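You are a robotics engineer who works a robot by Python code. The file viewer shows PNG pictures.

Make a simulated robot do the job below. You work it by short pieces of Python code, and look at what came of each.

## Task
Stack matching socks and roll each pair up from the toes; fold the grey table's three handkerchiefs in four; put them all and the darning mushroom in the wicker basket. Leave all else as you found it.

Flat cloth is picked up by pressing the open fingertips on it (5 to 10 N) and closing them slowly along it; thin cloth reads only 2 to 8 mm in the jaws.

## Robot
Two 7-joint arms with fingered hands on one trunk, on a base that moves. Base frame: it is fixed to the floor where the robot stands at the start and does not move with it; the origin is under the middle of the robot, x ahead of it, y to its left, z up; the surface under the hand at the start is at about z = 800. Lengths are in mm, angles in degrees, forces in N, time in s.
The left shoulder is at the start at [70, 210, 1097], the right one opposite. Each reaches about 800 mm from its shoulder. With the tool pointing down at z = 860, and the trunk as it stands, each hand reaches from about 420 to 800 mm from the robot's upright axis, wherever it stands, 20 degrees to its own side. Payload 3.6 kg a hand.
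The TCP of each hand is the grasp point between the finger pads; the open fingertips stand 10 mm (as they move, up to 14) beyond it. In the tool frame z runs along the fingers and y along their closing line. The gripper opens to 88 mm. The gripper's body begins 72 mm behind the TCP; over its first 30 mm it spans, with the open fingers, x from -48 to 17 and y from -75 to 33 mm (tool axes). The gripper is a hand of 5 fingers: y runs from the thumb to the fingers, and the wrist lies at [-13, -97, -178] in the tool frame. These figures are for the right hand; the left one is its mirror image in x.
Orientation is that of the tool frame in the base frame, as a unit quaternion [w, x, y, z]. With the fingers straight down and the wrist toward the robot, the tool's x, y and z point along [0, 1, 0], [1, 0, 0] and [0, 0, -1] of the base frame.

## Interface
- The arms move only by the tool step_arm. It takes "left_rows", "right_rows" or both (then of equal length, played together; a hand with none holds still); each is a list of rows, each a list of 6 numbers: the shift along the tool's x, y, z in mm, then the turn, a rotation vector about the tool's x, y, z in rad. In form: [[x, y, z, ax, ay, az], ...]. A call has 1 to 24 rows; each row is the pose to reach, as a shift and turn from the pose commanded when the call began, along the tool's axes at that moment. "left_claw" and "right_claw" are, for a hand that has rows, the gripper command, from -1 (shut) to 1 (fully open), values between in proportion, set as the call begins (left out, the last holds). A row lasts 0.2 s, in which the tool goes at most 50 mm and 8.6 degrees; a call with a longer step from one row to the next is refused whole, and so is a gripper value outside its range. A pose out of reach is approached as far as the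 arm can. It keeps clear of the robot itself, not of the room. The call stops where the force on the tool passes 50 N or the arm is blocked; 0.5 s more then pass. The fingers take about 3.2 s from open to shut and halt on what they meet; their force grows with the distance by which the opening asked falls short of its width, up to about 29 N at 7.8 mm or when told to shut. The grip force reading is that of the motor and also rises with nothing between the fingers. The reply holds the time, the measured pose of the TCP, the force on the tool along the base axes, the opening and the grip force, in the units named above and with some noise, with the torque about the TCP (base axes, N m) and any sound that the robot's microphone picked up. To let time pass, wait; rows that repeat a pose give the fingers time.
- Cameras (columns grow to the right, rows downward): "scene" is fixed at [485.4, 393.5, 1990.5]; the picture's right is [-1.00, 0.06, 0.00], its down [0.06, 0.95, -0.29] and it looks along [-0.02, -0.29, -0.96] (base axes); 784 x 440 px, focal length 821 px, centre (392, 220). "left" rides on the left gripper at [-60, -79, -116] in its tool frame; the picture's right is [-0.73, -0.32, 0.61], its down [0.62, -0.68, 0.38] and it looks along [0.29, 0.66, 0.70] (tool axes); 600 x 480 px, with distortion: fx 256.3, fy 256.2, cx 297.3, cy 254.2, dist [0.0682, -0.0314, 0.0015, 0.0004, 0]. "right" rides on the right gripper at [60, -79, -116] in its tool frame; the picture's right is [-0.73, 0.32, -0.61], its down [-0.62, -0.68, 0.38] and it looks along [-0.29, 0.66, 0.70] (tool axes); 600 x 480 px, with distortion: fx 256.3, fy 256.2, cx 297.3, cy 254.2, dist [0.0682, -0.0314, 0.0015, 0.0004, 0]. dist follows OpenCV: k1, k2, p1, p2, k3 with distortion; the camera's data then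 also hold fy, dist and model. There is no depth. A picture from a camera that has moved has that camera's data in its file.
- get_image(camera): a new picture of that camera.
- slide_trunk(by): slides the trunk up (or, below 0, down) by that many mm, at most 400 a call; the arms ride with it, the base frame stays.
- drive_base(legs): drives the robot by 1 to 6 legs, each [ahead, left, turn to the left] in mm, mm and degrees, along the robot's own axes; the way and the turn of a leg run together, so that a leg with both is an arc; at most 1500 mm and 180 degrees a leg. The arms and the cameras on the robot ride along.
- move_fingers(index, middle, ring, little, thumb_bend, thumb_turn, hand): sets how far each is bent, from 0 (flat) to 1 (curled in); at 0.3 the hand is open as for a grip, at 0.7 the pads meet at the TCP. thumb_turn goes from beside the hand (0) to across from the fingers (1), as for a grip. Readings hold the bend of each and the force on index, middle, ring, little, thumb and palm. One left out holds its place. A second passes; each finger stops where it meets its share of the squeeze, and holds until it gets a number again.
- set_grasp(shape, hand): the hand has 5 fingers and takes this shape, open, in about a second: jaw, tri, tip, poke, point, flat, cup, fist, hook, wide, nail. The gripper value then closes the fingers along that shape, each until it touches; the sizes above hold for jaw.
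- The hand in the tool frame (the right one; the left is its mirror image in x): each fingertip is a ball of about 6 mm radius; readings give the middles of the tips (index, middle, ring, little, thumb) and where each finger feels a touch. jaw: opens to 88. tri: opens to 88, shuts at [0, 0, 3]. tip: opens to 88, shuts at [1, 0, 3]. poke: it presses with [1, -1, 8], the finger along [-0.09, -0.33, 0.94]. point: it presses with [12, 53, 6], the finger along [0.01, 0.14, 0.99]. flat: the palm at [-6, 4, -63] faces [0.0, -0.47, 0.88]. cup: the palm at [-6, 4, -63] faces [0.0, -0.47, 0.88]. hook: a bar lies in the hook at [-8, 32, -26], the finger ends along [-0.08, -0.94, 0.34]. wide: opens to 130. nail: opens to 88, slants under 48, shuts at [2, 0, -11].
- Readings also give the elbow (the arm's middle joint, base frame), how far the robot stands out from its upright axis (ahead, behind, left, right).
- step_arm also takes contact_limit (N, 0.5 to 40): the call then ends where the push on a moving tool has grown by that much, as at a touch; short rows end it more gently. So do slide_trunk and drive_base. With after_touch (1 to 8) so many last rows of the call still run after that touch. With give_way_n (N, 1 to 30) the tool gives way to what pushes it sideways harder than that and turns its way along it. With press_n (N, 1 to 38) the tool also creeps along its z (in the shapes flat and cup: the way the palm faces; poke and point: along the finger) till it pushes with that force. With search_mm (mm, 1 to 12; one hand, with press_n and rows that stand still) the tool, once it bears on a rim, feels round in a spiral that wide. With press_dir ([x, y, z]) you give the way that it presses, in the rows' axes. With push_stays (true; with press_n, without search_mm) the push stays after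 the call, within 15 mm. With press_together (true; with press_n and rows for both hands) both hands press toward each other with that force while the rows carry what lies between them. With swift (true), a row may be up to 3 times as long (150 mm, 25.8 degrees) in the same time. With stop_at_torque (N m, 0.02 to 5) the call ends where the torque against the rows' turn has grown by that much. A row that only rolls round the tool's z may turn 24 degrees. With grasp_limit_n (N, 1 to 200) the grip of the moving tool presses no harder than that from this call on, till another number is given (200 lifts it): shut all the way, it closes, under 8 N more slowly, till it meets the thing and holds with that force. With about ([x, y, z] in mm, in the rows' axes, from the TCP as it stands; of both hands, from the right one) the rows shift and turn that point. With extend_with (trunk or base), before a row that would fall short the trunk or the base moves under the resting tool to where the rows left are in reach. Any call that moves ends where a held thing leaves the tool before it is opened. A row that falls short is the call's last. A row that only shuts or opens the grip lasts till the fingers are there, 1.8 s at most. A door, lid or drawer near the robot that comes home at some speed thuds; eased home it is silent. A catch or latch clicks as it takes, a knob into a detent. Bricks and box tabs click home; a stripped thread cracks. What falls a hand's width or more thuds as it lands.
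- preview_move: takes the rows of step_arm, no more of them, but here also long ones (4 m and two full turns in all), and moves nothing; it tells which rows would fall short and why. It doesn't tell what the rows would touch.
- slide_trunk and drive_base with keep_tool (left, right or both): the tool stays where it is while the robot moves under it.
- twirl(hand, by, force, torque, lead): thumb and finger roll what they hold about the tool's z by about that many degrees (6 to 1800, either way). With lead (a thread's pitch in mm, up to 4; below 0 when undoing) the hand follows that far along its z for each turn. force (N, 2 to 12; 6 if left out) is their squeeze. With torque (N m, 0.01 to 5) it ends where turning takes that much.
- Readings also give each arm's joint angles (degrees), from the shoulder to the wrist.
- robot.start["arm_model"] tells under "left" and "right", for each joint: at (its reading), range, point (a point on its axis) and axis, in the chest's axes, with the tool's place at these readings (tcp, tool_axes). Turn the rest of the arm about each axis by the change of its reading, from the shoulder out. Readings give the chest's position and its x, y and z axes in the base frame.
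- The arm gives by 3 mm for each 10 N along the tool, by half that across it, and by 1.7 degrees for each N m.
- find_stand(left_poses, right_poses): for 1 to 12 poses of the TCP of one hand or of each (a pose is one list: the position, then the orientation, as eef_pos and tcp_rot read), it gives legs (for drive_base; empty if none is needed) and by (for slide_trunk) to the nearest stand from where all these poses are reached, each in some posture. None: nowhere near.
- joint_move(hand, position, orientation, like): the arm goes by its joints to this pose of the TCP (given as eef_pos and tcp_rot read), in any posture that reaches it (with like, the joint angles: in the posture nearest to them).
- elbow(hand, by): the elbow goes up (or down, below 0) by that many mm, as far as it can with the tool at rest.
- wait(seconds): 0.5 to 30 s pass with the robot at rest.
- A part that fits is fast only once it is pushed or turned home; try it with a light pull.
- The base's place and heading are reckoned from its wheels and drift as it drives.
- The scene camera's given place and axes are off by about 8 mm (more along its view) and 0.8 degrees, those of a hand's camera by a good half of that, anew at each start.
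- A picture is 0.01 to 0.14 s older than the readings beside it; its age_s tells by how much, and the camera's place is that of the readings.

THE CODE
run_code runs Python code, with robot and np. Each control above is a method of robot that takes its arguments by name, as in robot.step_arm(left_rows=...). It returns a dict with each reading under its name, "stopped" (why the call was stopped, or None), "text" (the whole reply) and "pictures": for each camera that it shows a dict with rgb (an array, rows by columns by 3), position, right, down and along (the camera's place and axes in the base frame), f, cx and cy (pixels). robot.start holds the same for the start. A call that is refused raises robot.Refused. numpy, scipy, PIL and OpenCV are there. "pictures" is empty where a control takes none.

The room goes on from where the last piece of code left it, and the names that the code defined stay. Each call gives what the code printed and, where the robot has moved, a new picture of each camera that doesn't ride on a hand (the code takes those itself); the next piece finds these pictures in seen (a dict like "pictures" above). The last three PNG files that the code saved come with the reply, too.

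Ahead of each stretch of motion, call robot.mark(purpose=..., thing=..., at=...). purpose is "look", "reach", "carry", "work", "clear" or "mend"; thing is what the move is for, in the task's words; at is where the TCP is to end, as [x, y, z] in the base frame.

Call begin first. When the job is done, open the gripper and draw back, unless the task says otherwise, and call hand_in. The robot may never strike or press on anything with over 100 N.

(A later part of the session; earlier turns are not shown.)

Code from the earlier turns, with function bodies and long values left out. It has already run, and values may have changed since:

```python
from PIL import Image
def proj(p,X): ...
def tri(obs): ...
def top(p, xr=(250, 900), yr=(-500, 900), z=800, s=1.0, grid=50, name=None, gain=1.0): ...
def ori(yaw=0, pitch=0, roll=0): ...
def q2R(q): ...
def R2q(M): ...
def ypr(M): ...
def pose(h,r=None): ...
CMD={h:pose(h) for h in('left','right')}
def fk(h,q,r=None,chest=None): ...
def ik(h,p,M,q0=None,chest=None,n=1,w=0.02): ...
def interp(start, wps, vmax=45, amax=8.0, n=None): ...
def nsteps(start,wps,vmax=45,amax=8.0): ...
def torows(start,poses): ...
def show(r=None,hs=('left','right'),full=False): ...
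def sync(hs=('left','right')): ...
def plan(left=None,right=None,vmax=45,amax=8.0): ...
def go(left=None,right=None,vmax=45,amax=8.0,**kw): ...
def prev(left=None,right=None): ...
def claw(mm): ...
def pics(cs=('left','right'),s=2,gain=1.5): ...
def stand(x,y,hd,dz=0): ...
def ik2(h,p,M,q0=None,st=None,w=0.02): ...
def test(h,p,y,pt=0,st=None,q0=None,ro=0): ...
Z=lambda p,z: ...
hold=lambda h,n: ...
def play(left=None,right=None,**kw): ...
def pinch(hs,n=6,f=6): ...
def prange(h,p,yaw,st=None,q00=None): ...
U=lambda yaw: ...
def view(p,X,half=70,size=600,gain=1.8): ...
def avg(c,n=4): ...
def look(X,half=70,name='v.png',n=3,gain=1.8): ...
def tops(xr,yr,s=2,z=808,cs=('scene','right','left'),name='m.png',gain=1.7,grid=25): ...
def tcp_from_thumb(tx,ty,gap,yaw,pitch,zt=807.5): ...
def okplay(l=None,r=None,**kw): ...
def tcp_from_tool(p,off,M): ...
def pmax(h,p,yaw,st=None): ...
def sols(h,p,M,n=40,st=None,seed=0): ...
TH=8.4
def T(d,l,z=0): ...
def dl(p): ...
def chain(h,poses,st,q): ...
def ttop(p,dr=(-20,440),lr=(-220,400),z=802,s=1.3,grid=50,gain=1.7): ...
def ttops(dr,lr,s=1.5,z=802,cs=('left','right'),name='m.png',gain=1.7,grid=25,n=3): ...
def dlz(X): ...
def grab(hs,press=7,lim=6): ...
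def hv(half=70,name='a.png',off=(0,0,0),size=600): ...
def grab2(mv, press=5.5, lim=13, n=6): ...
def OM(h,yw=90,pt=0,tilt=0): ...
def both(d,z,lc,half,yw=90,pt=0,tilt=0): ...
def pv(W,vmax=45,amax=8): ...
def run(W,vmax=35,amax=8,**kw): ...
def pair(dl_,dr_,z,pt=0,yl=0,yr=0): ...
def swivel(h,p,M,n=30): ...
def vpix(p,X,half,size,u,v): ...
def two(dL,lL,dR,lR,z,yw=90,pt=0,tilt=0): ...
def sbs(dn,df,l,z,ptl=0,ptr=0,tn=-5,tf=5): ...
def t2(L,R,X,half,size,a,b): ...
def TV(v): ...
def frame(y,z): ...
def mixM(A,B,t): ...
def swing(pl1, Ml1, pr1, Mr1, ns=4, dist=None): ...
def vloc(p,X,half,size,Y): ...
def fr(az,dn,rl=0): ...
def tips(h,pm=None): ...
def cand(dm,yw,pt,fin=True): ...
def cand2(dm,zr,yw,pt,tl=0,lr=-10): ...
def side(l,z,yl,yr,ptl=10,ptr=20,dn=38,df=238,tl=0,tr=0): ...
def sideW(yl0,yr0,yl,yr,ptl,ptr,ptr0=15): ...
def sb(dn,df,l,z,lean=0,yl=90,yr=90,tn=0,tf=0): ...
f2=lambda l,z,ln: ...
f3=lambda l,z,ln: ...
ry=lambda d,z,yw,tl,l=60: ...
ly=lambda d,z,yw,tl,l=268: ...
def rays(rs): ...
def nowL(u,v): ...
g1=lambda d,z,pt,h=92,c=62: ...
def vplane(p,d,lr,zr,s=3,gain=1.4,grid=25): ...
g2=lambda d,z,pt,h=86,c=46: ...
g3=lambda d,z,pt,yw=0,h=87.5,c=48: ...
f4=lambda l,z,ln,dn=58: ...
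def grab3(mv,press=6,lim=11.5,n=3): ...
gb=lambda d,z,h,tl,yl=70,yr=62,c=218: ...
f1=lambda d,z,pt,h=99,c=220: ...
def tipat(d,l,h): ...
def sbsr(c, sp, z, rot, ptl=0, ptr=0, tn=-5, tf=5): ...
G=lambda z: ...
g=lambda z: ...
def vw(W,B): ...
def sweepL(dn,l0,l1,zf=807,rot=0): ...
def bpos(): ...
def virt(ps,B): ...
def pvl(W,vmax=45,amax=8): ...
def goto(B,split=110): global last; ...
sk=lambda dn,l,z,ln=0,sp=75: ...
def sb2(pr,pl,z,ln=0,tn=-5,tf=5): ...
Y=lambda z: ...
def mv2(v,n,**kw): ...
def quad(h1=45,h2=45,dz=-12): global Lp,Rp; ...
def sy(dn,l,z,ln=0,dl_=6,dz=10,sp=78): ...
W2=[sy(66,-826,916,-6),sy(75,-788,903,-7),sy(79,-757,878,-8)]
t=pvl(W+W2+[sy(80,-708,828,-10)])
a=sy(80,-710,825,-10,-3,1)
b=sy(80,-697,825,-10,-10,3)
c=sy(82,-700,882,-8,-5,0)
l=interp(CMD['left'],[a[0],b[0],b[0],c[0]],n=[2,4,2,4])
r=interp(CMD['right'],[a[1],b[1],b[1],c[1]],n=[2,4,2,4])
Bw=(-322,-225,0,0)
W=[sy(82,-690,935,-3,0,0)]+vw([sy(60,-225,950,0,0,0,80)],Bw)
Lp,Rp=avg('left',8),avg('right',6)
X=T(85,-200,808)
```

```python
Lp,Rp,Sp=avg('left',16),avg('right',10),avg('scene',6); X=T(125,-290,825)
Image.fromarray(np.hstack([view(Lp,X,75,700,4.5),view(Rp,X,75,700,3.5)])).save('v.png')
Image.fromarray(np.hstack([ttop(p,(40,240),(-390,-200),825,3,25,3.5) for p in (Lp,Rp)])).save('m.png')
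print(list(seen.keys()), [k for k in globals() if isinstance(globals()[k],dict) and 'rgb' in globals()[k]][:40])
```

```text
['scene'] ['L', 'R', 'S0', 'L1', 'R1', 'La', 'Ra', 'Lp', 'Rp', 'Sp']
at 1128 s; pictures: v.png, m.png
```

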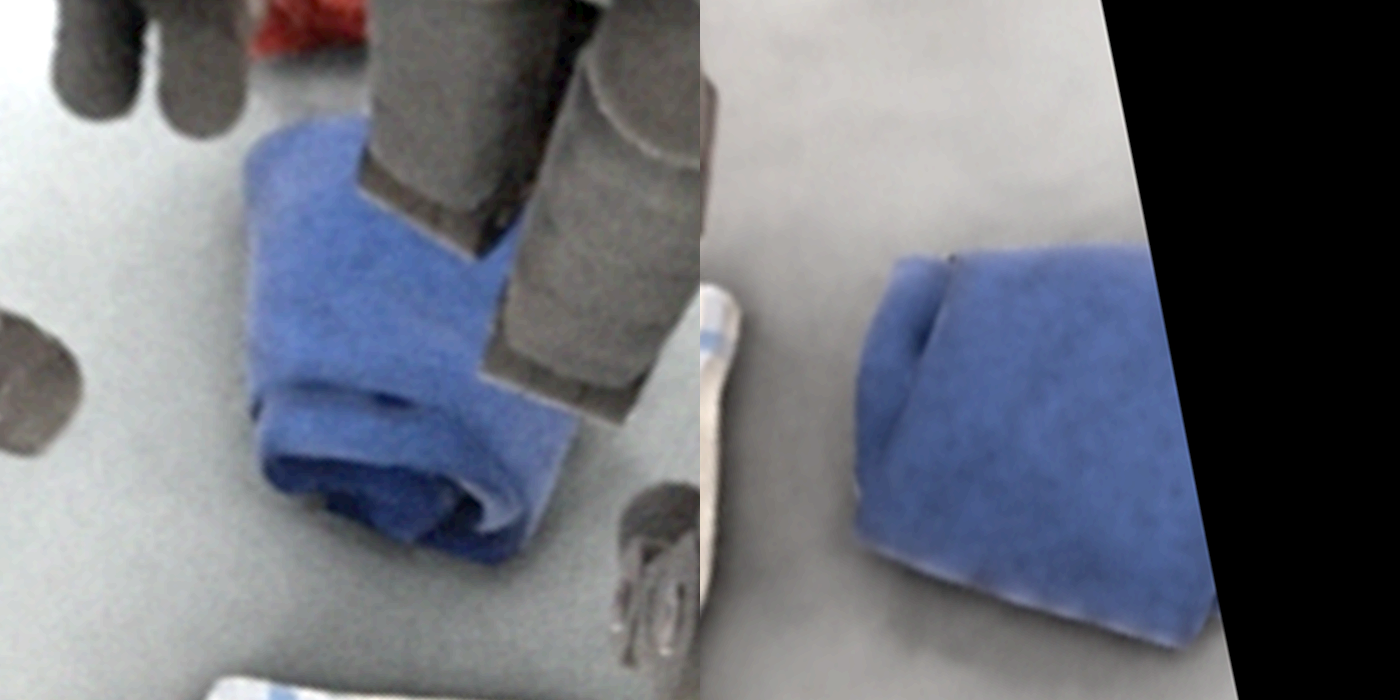

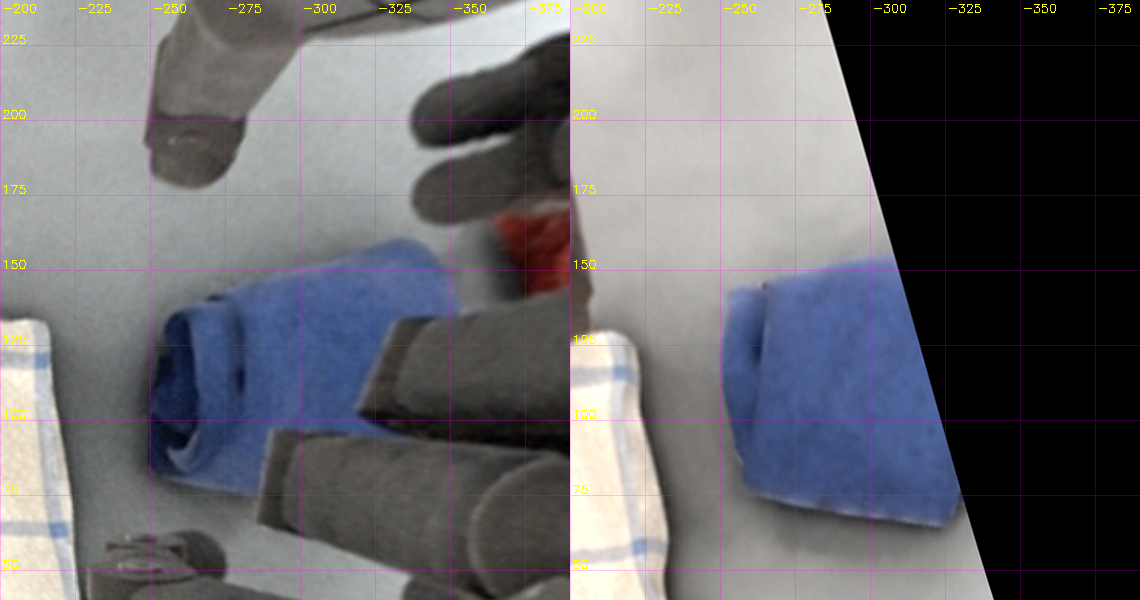

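```python
import linecache,re
ks=sorted([k for k in linecache.cache if re.fullmatch(r'code\d+',k)],key=lambda s:int(s[4:]))
print(len(ks))
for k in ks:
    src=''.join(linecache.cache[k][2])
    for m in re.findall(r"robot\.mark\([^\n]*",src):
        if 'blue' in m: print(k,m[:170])
```

```text
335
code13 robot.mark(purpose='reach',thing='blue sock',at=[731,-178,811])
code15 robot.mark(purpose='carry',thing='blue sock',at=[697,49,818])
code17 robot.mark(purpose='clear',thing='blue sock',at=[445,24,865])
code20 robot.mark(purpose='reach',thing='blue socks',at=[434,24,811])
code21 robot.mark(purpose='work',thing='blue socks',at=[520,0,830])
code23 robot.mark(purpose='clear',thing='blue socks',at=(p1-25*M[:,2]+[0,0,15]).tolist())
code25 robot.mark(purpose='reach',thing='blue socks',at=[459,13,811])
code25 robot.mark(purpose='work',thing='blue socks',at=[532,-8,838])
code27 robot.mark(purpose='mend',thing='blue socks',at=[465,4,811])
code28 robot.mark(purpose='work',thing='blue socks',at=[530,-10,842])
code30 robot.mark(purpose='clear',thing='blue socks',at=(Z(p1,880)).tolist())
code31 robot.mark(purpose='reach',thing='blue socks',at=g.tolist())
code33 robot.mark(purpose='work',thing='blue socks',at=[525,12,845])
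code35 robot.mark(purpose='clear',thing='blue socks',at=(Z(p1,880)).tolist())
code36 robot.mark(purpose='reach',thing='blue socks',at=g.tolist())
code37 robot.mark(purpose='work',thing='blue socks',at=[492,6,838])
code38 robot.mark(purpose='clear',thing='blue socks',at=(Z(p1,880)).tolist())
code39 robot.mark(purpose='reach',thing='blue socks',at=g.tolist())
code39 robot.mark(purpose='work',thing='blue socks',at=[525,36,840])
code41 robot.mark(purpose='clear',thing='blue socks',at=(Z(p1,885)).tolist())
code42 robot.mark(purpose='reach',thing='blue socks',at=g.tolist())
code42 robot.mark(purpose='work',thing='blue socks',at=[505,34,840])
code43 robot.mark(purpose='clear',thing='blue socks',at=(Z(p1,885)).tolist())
at 1128 s; pictures: none, as the robot has not moved
```

```python
robot.mark(purpose='reach',thing='blue socks',at=T(113,-290,816).tolist())
Lside=(T(120,-85,935),OM('left',90,0,0))
W=[((T(135,-150,950),OM('left',90,0,3)),(T(75,-270,945),OM('right',65,0,-3))),(Lside,(T(113,-290,905),ori(TH,0)))]
print(pvl(W+[(Lside,(T(113,-290,816),ori(TH,0)))]))
run(W,vmax=35,rc=claw(80))
last=robot.set_grasp(shape='wide',hand='right'); sync()
show(full=True)
Lp,Rp=avg('left',12),avg('right',8); X=T(115,-295,825)
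Image.fromarray(np.hstack([view(Lp,X,90,700,3.5),view(Rp,X,90,700,2.8)])).save('v.png')
Image.fromarray(np.hstack([ttop(p,(40,240),(-390,-200),822,3,25,3) for p in (Lp,Rp)])).save('m.png')
```

```text
(15, ['every row is in reach'])
t 1133.1 stopped None
  left [466.1 235.2 935.2] ypr [-81.7  -0.2  -0.2] F [-0.3, 0.3, -0.7] gap 32.3 gf 0.0 ff [0.0, 0.0, 0.0, 0.0, 0.0, 0.0] q [81, 57, -96, 108, 109, -51, -50]
    tips [[-7.6, 21.9, 3.4], [6.6, 21.4, 3.3], [20.8, -6.6, -46.0], [29.4, -7.1, -51.9], [0.1, -23.9, 2.1]] bend [0.55, 0.55, 0.95, 0.96, 0.55, 1.0] elbow [239.0, 511.0, 1178.0]
  right [489.4  31.4 905.5] ypr [ 8.5 -0.2 -0. ] F [0.3, 0.0, 0.7] gap 128.4 gf 0.0 ff [0.0, 0.0, 0.0, 0.1, 0.0, 0.0] q [84, 32, -110, 125, 34, -81, 105]
    tips [[4.4, 69.0, -10.6], [-9.5, 69.1, -9.5], [-24.3, 61.7, -7.8], [-40.5, 56.8, -24.7], [-0.1, -69.2, -13.1]] bend [0.14, 0.16, 0.21, 0.15, 0.0, 1.0] elbow [436.0, -272.0, 1173.0]
at 1133 s; pictures: scene, v.png, m.png
```

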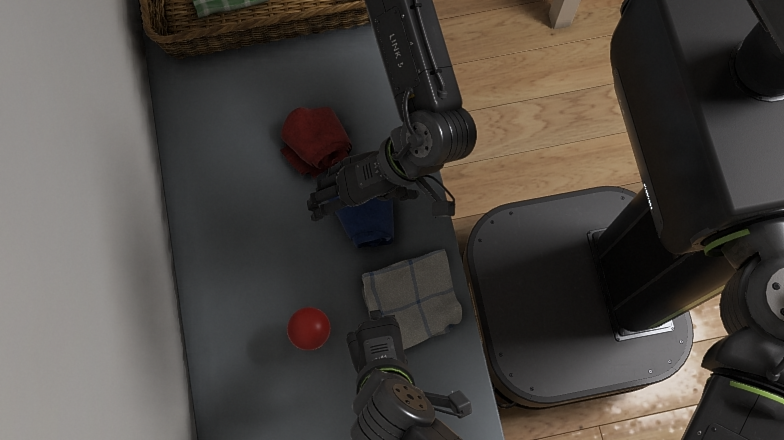

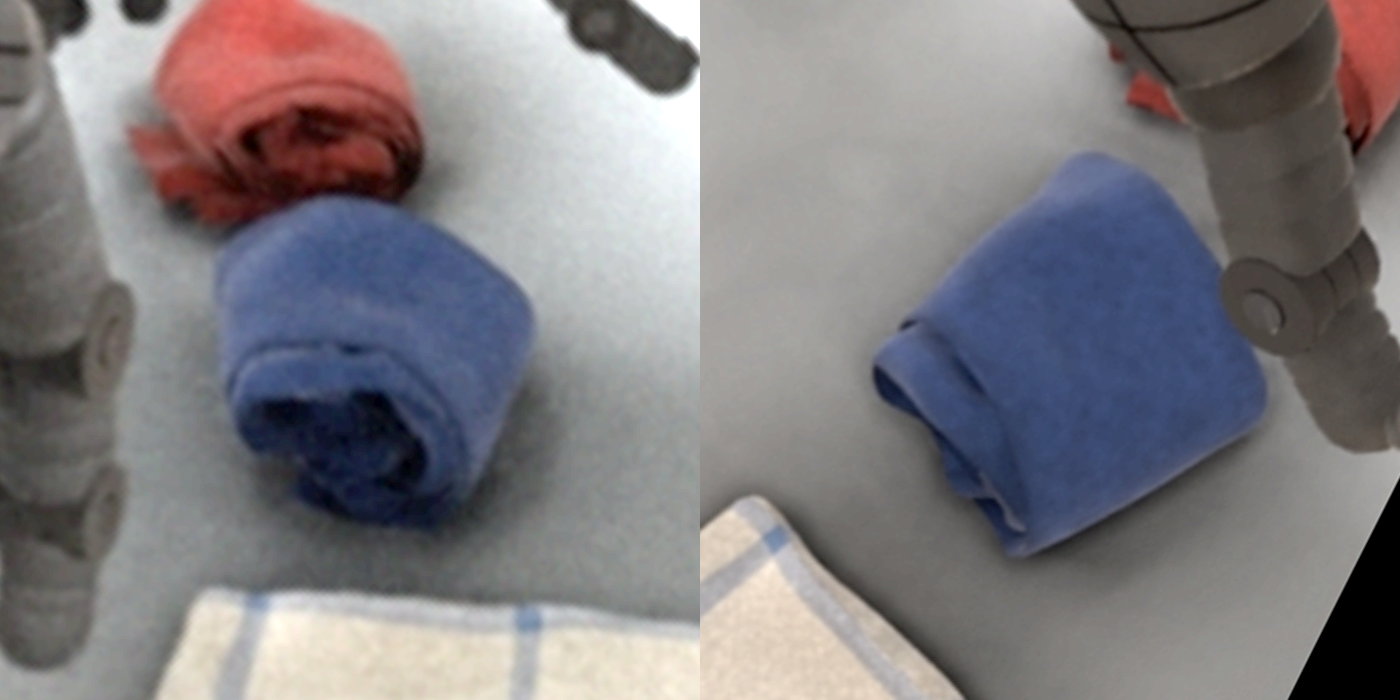

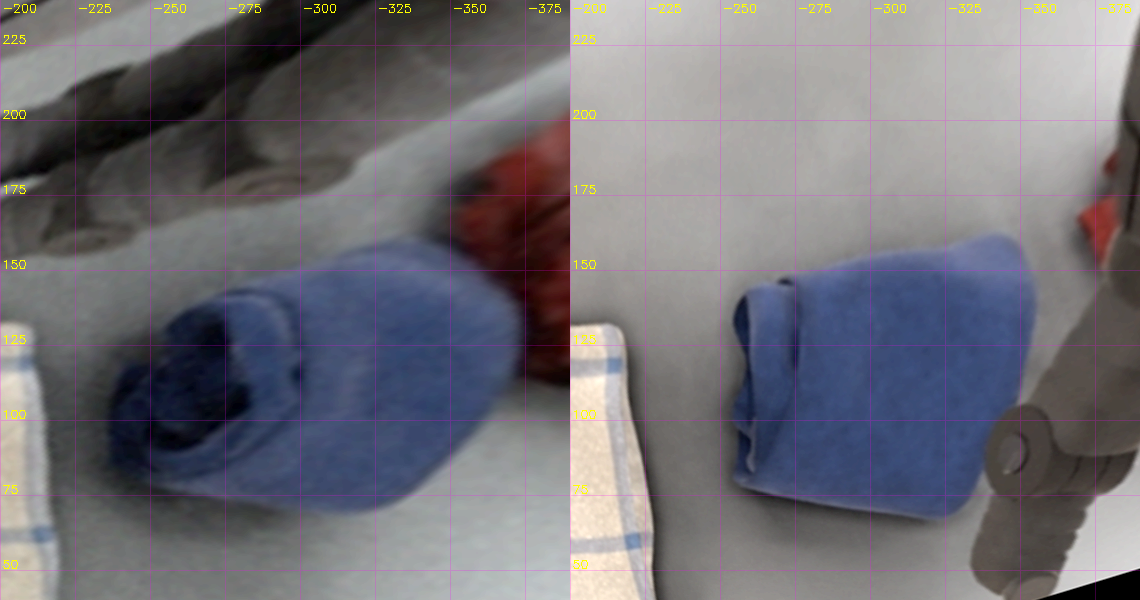

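```python
cw=lambda mm: mm/65-1
M0=ori(TH,0)
r=interp(CMD['right'],[(T(114,-291,850),M0),(T(114,-291,815),M0)],n=[2,3])
okplay(None,r,rc=cw(104))
show(hs=('right',),full=True)
okplay(None,hold('right',9),rc=cw(56),grasp_limit_n=8)
show(hs=('right',),full=True)
def rv(X,half=70,g=(3.5,2.8)):
    global Lp,Rp
    Lp,Rp=avg('left',12),avg('right',8)
    Image.fromarray(np.hstack([view(Lp,X,half,700,g[0]),view(Rp,X,half,700,g[1])])).save('v.png')
rv(T(114,-291,825))
```

```text
t 1134.7 stopped None
  right [489.2  28.1 814.6] ypr [ 8.5  0.  -0.2] F [0.9, -0.2, 0.8] gap 104.5 gf 0.1 ff [0.0, 0.1, 0.2, 0.0, 0.0, 0.0] q [79, 27, -122, 115, 24, -72, 113]
    tips [[4.9, 56.4, -2.9], [-8.7, 57.4, -1.1], [-22.6, 58.2, -4.3], [-36.4, 54.4, -20.8], [0.7, -56.6, -3.2]] bend [0.25, 0.24, 0.24, 0.19, 0.01, 1.0] elbow [437.0, -247.0, 1142.0]
t 1138.3 stopped None
  right [489.4  28.5 814.8] ypr [ 8.5  0.  -0.2] F [0.8, -0.3, 1.7] gap 30.0 gf 0.6 ff [0.0, 0.0, 0.0, 0.1, 0.0, 0.1] q [79, 27, -122, 115, 24, -72, 113]
    tips [[4.5, 21.4, 3.0], [-8.7, 20.4, 2.8], [-22.3, 16.4, 0.1], [-36.6, 17.0, -10.4], [-0.2, -24.8, 2.9]] bend [0.56, 0.57, 0.61, 0.62, 0.54, 1.0] elbow [437.0, -247.0, 1142.0]
at 1141 s; pictures: scene, v.png
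```

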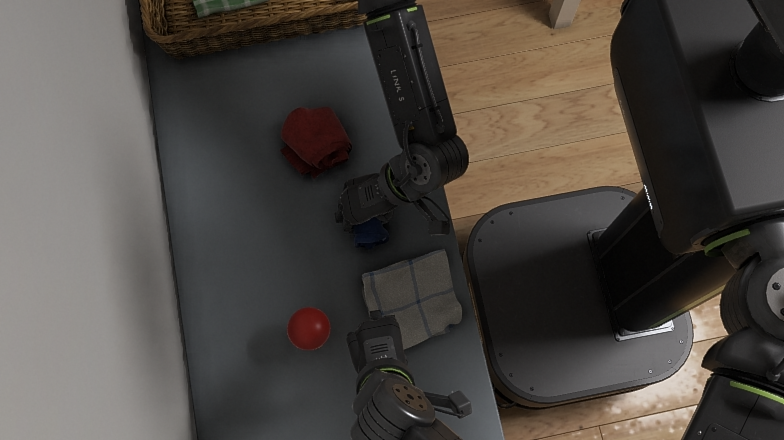

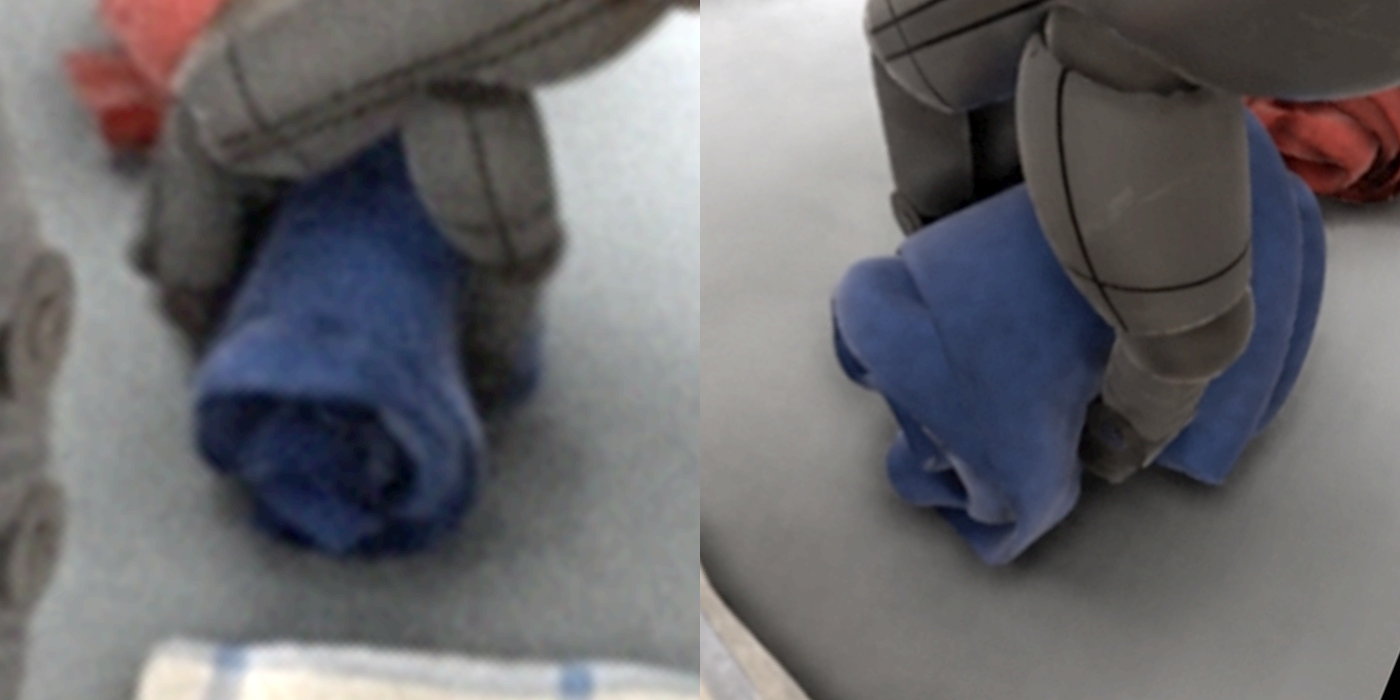

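```python
q=robot.get_image(camera='right'); print({k:q[k] for k in ('right_finger_gap','right_finger_force','right_fingertips') if k in q})
robot.mark(purpose='carry',thing='blue socks',at=T(114,-291,960).tolist())
okplay(None,interp(CMD['right'],[(T(114,-291,843),M0)],n=[3]))
show(hs=('right',),full=True)
rv(T(114,-291,845))
```

```text
{}
t 1142.0 stopped None
  right [490.5  28.4 843.1] ypr [ 8.5 -0.1 -0.1] F [0.6, 0.0, 0.1] gap 19.0 gf 0.4 ff [0.0, 0.0, 0.1, 0.0, 0.0, 0.1] q [83, 28, -121, 119, 27, -74, 112]
    tips [[4.9, 13.4, 2.9], [-9.3, 12.7, 3.1], [-23.8, 9.4, 0.5], [-36.1, 9.1, -10.4], [1.0, -17.8, 1.5]] bend [0.63, 0.64, 0.67, 0.69, 0.59, 1.0] elbow [440.0, -252.0, 1162.0]
at 1142 s; pictures: scene, v.png
```

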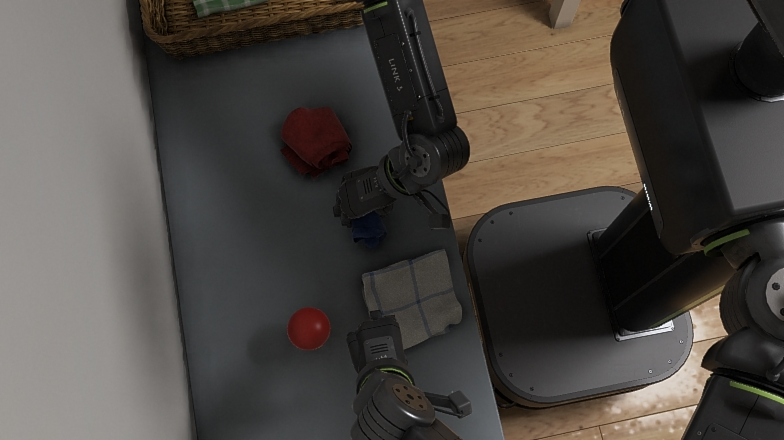

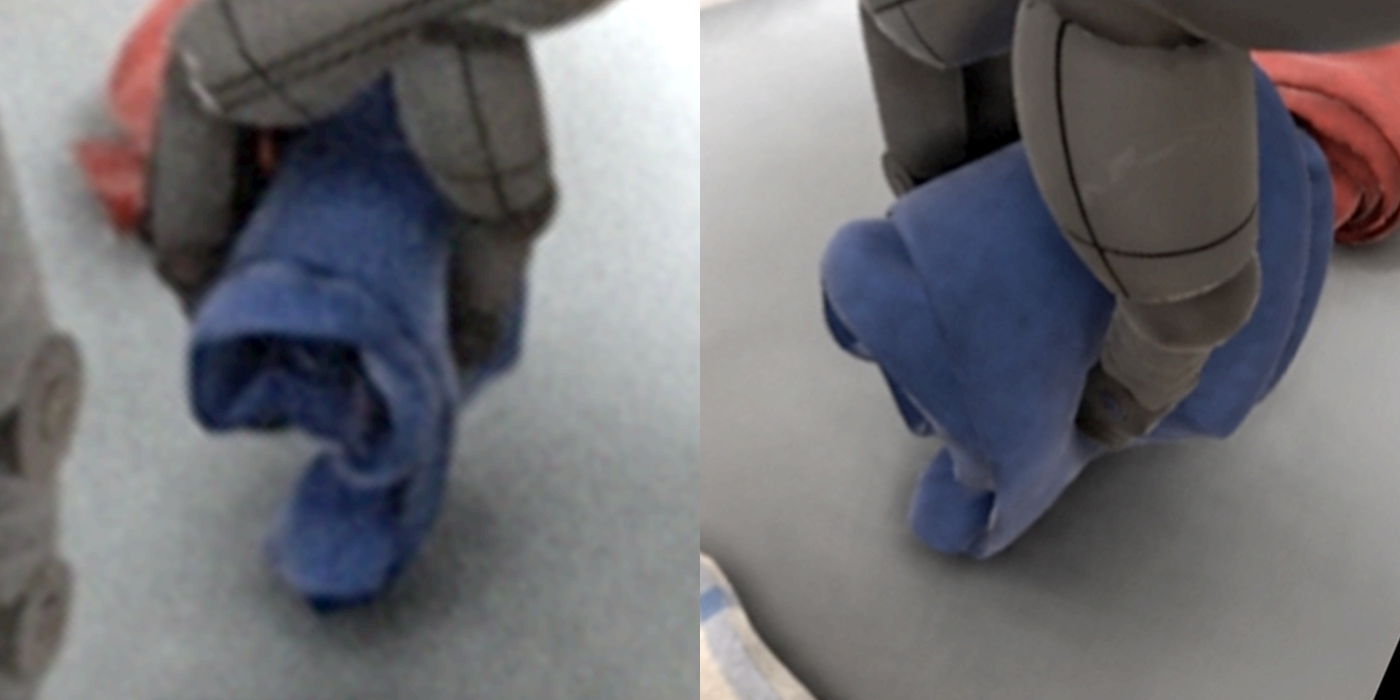

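```python
Bcur=bpos(); B=(-312,-570,0,0)
tg=virt((T(262,-742,975),M0),B); lo=virt((T(262,-742,825),M0),B); fr=virt((T(285,-742,865),M0),B)
r=interp(CMD['right'],[(T(130,-300,915),M0),tg],vmax=22)
print(prev(None,(r+[fr,lo])[-12:])[:300])
robot.mark(purpose='carry',thing='blue socks',at=T(262,-742,828).tolist())
okplay(None,r)
show(hs=('right',),full=True)
goto(B)
show(hs=('right',),full=True)
rv(CMD['right'][0]+np.array([0,0,0]),80,(3,2.4))
ttops((100,400),(-900,-600),s=2.2,z=812,gain=2.4)
```

```text
every row is in reach
right fingertips at the last pose, as now bent (base frame): [[652.0, -57.0, 821.0], [653.0, -71.0, 821.0], [652.0, -87.0, 824.0], [653.0, -99.0, 834.0], [621.0, -66.0, 822.0]]
t 1145.0 stopped None
  right [639.9 -64.8 974.3] ypr [8.1 0.2 0. ] F [-0.1, -0.1, 0.4] gap 18.6 gf 0.7 ff [0.1, 0.0, 0.0, 0.0, 0.0, 0.0] q [103, 44, -117, 106, 56, -56, 77]
    tips [[4.9, 13.4, 2.9], [-9.3, 12.7, 3.1], [-23.8, 9.4, 0.5], [-36.1, 9.1, -10.4], [1.0, -17.8, 1.5]] bend [0.63, 0.64, 0.68, 0.69, 0.59, 1.0] elbow [407.0, -332.0, 1251.0]
[[13.9, -338.8, 0.1]]
None [-3.076e+02 -5.719e+02 -2.000e-01]
t 1147.5 stopped None
  right [ 704.1 -394.2  974.7] ypr [8.3 0.1 0.1] F [0.5, -0.3, 0.2] gap 18.6 gf 0.9 ff [0.1, 0.0, 0.1, 0.1, 0.0, 0.1] q [103, 44, -117, 106, 56, -55, 77]
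    tips [[4.9, 13.4, 2.9], [-9.3, 12.7, 3.1], [-23.8, 9.4, 0.5], [-36.1, 9.1, -10.4], [1.0, -17.8, 1.5]] bend [0.63, 0.64, 0.68, 0.69, 0.59, 1.0] elbow [472.0, -665.0, 1250.0]
at 1148 s; pictures: scene, v.png, m.png
```

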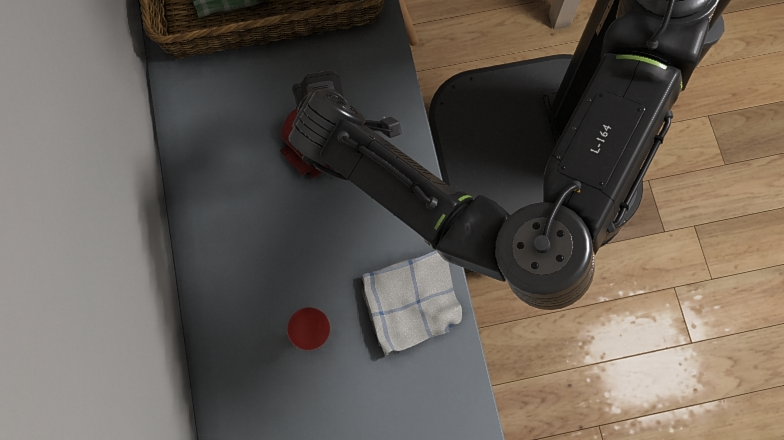

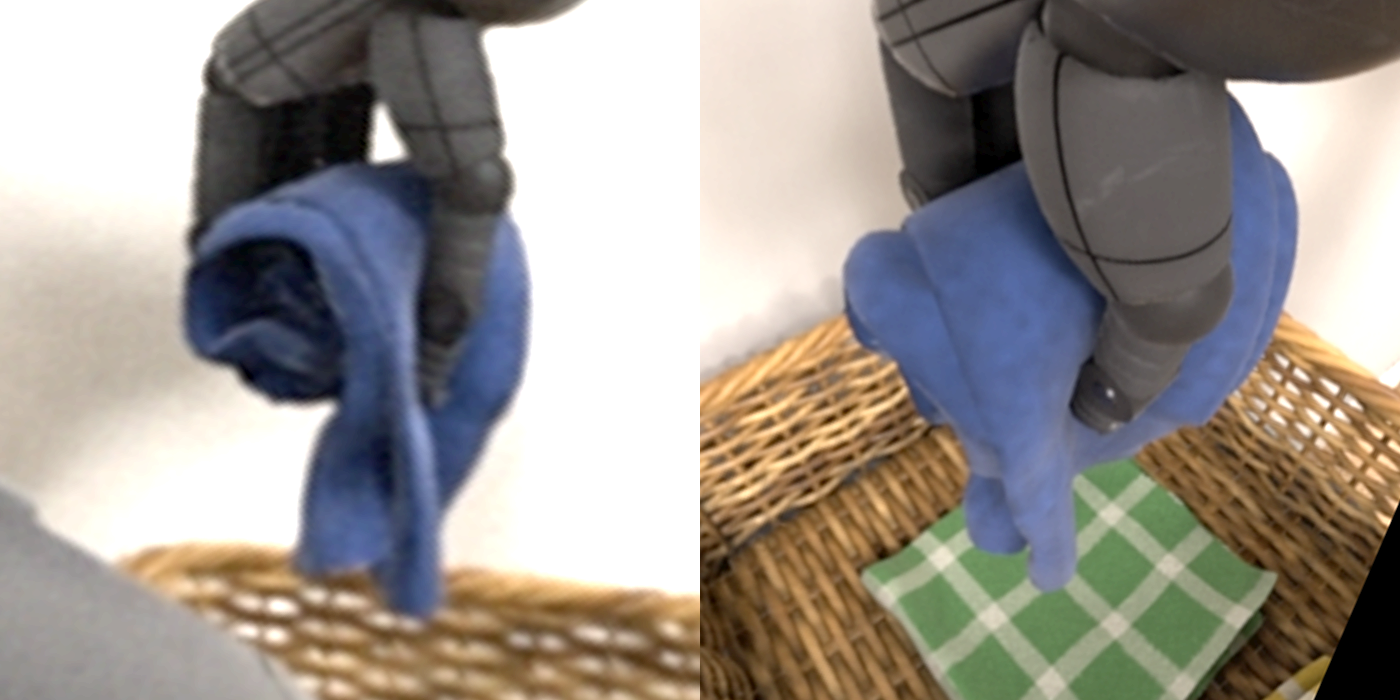

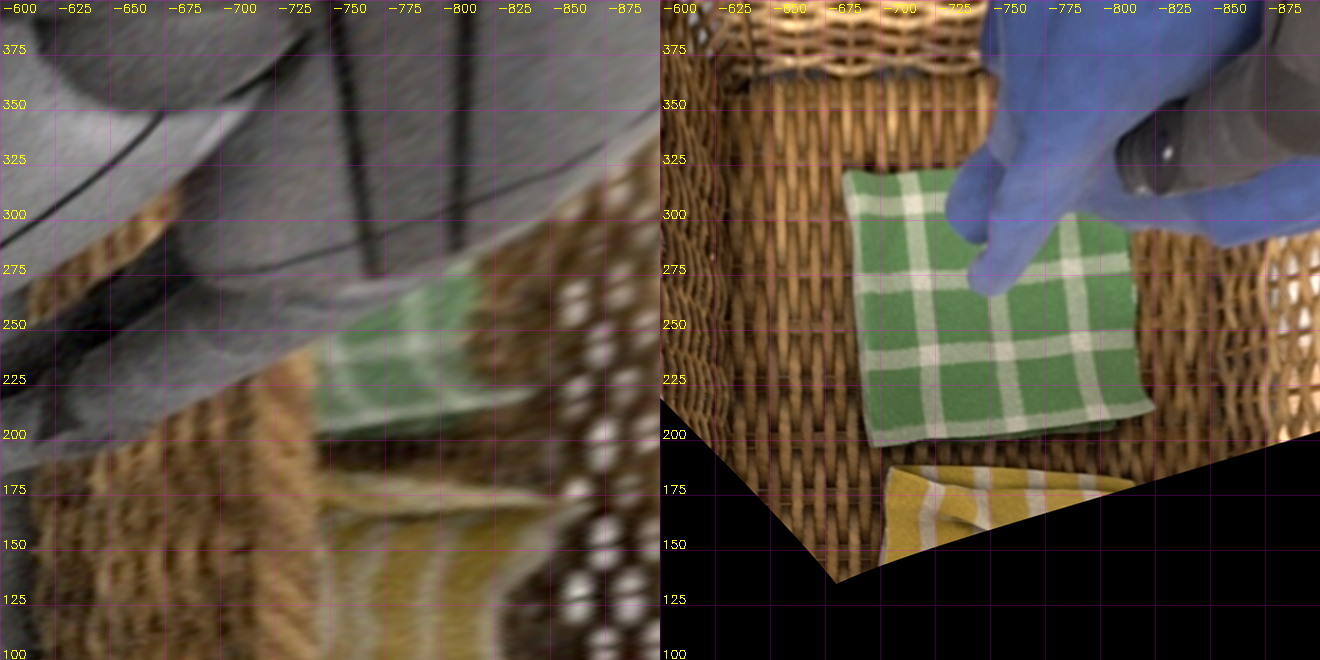

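```python
Mn=ori(TH,-8)
r=interp(CMD['right'],[(T(296,-744,925),Mn),(T(299,-744,878),Mn),(T(292,-744,864),Mn),(T(272,-744,848),ori(TH,-5))],n=[3,3,2,3])
okplay(None,r)
show(hs=('right',))
rv(CMD['right'][0]+np.array([0,0,0]),80,(3,3.2))
```

```text
t 1150.4 stopped None
  right [ 712.6 -397.8  847.4] ypr [ 8.4 -4.9  0.1] F [0.7, 0.1, 0.5] gap 18.6 gf 0.6 ff [0.0, 0.1, 0.0, 0.0, 0.0, 0.0] q [84, 41, -118, 97, 29, -48, 92]
at 1153 s; pictures: scene, v.png
```

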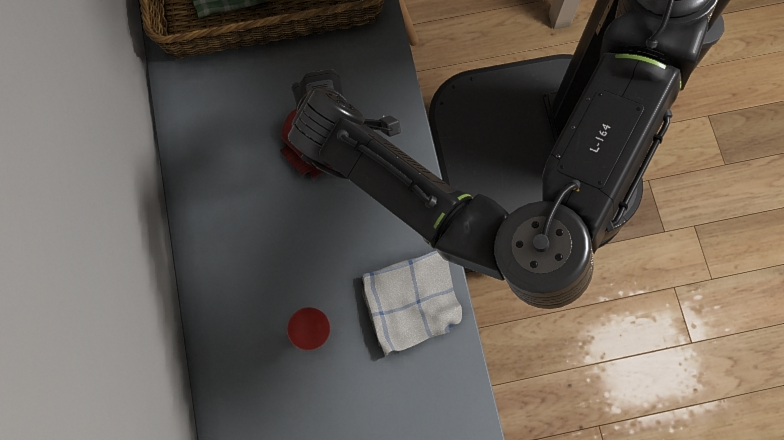

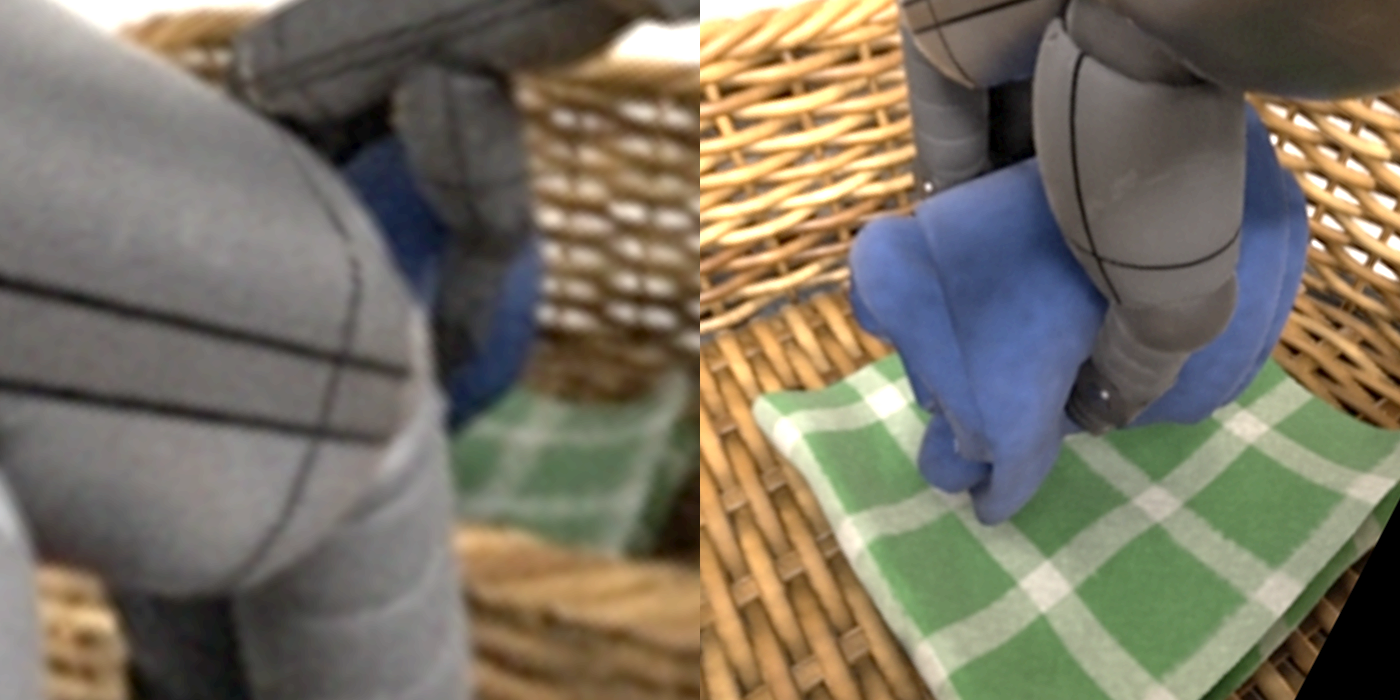

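```python
r=interp(CMD['right'],[(T(254,-744,841),ori(TH,-4)),(T(243,-744,830),ori(TH,-2))],n=[3,3])
okplay(None,r)
show(hs=('right',))
rv(CMD['right'][0]+np.array([0,0,0]),80,(3,3.2))
```

```text
t 1155.1 stopped None
  right [ 685.1 -401.1  829.9] ypr [ 8.3 -2.   0.1] F [1.0, 0.0, 0.8] gap 18.6 gf 0.5 ff [0.1, 0.1, 0.1, 0.1, 0.0, 0.0] q [83, 41, -119, 100, 29, -49, 94]
at 1155 s; pictures: scene, v.png
```

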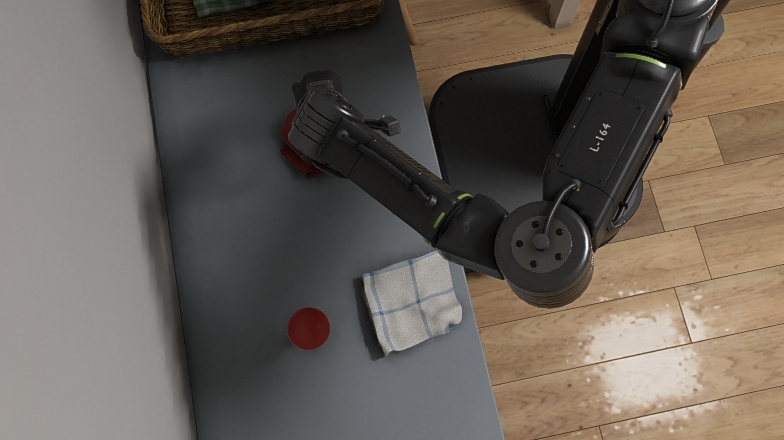

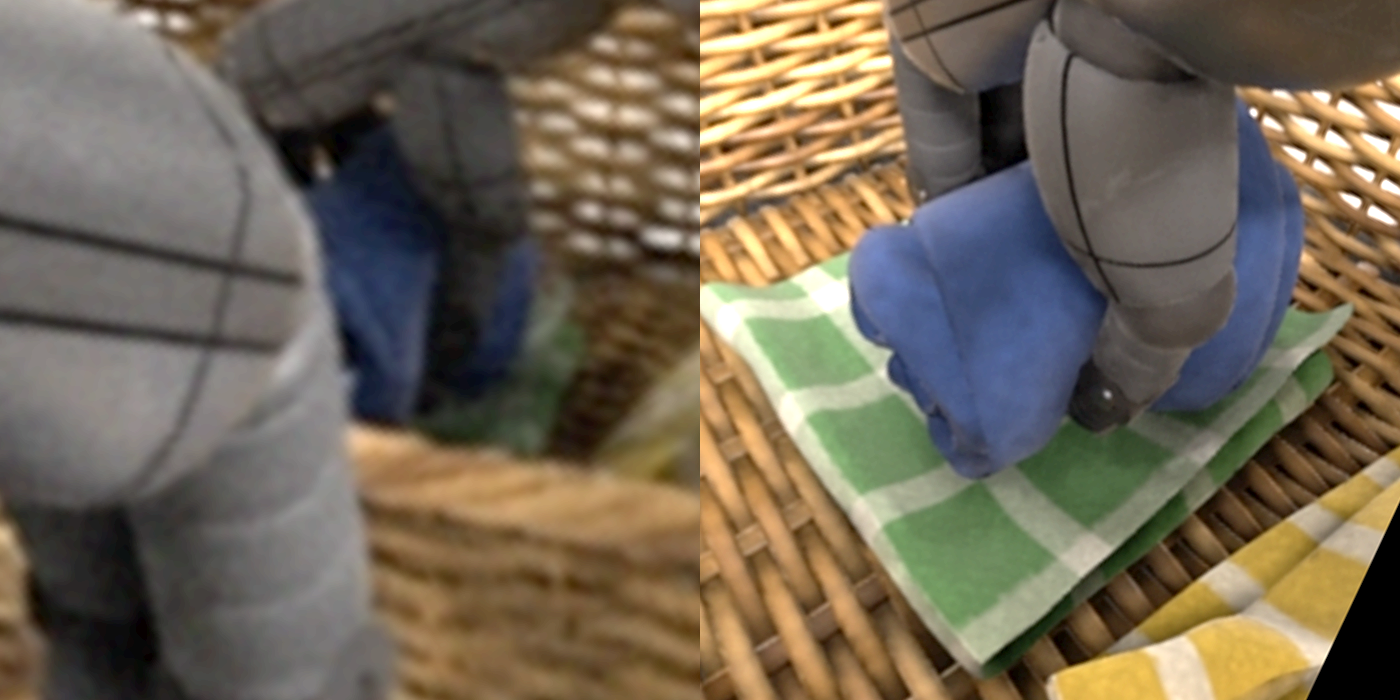

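```python
robot.mark(purpose='clear',thing='blue socks',at=T(250,-744,940).tolist())
r=interp(CMD['right'],[(T(246,-744,829),ori(TH,2)),(T(256,-744,831),ori(TH,3)),(T(254,-744,834),ori(TH,2))],n=[2,5,6])
okplay(None,r,rc=cw(96))
show(hs=('right',))
rv(T(250,-744,835),80,(3,3.2))
```

```text
t 1158.2 stopped None
  right [ 694.7 -398.5  834. ] ypr [ 8.3  2.  -0.2] F [0.6, 0.0, 0.5] gap 95.8 gf 0.0 ff [0.0, 0.0, 0.0, 0.0, 0.0, 0.0] q [85, 39, -119, 96, 39, -47, 87]
at 1158 s; pictures: scene, v.png
```

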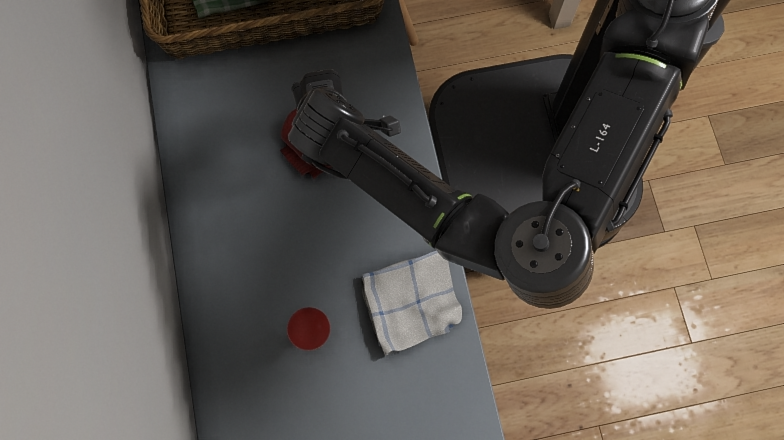

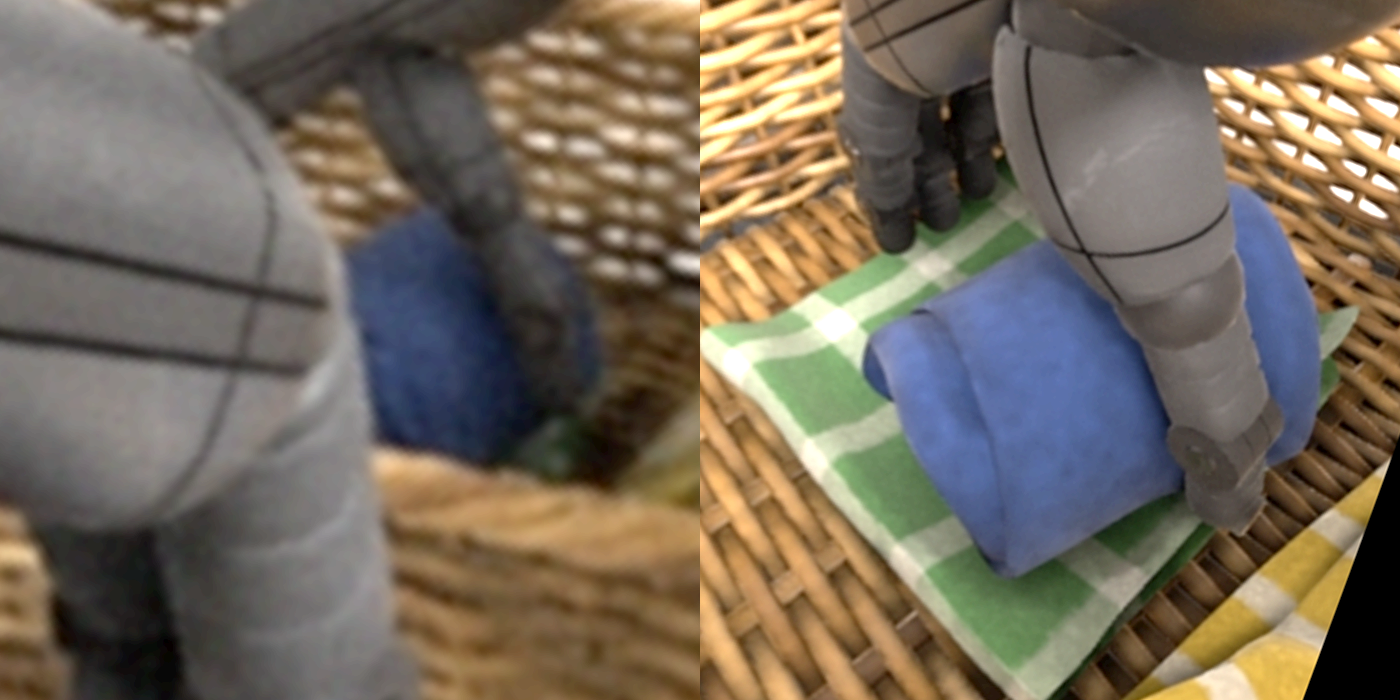

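```python
r=interp(CMD['right'],[(T(246,-744,842),ori(TH,2)),(T(244,-740,890),M0),(T(225,-725,945),M0)],n=[2,3,2])
okplay(None,r)
show(hs=('right',))
rv(T(245,-750,835),90,(3,3.0))
ttops((130,400),(-900,-600),s=2.4,z=822,gain=2.4,cs=('right',))
```

```text
t 1160.2 stopped None
  right [ 663.2 -384.7  945.7] ypr [8.5 0.2 0. ] F [0.7, -0.4, 0.4] gap 95.8 gf 0.1 ff [0.0, 0.0, 0.1, 0.0, 0.0, 0.0] q [99, 45, -118, 113, 47, -59, 86]
at 1160 s; pictures: scene, v.png, m.png
```

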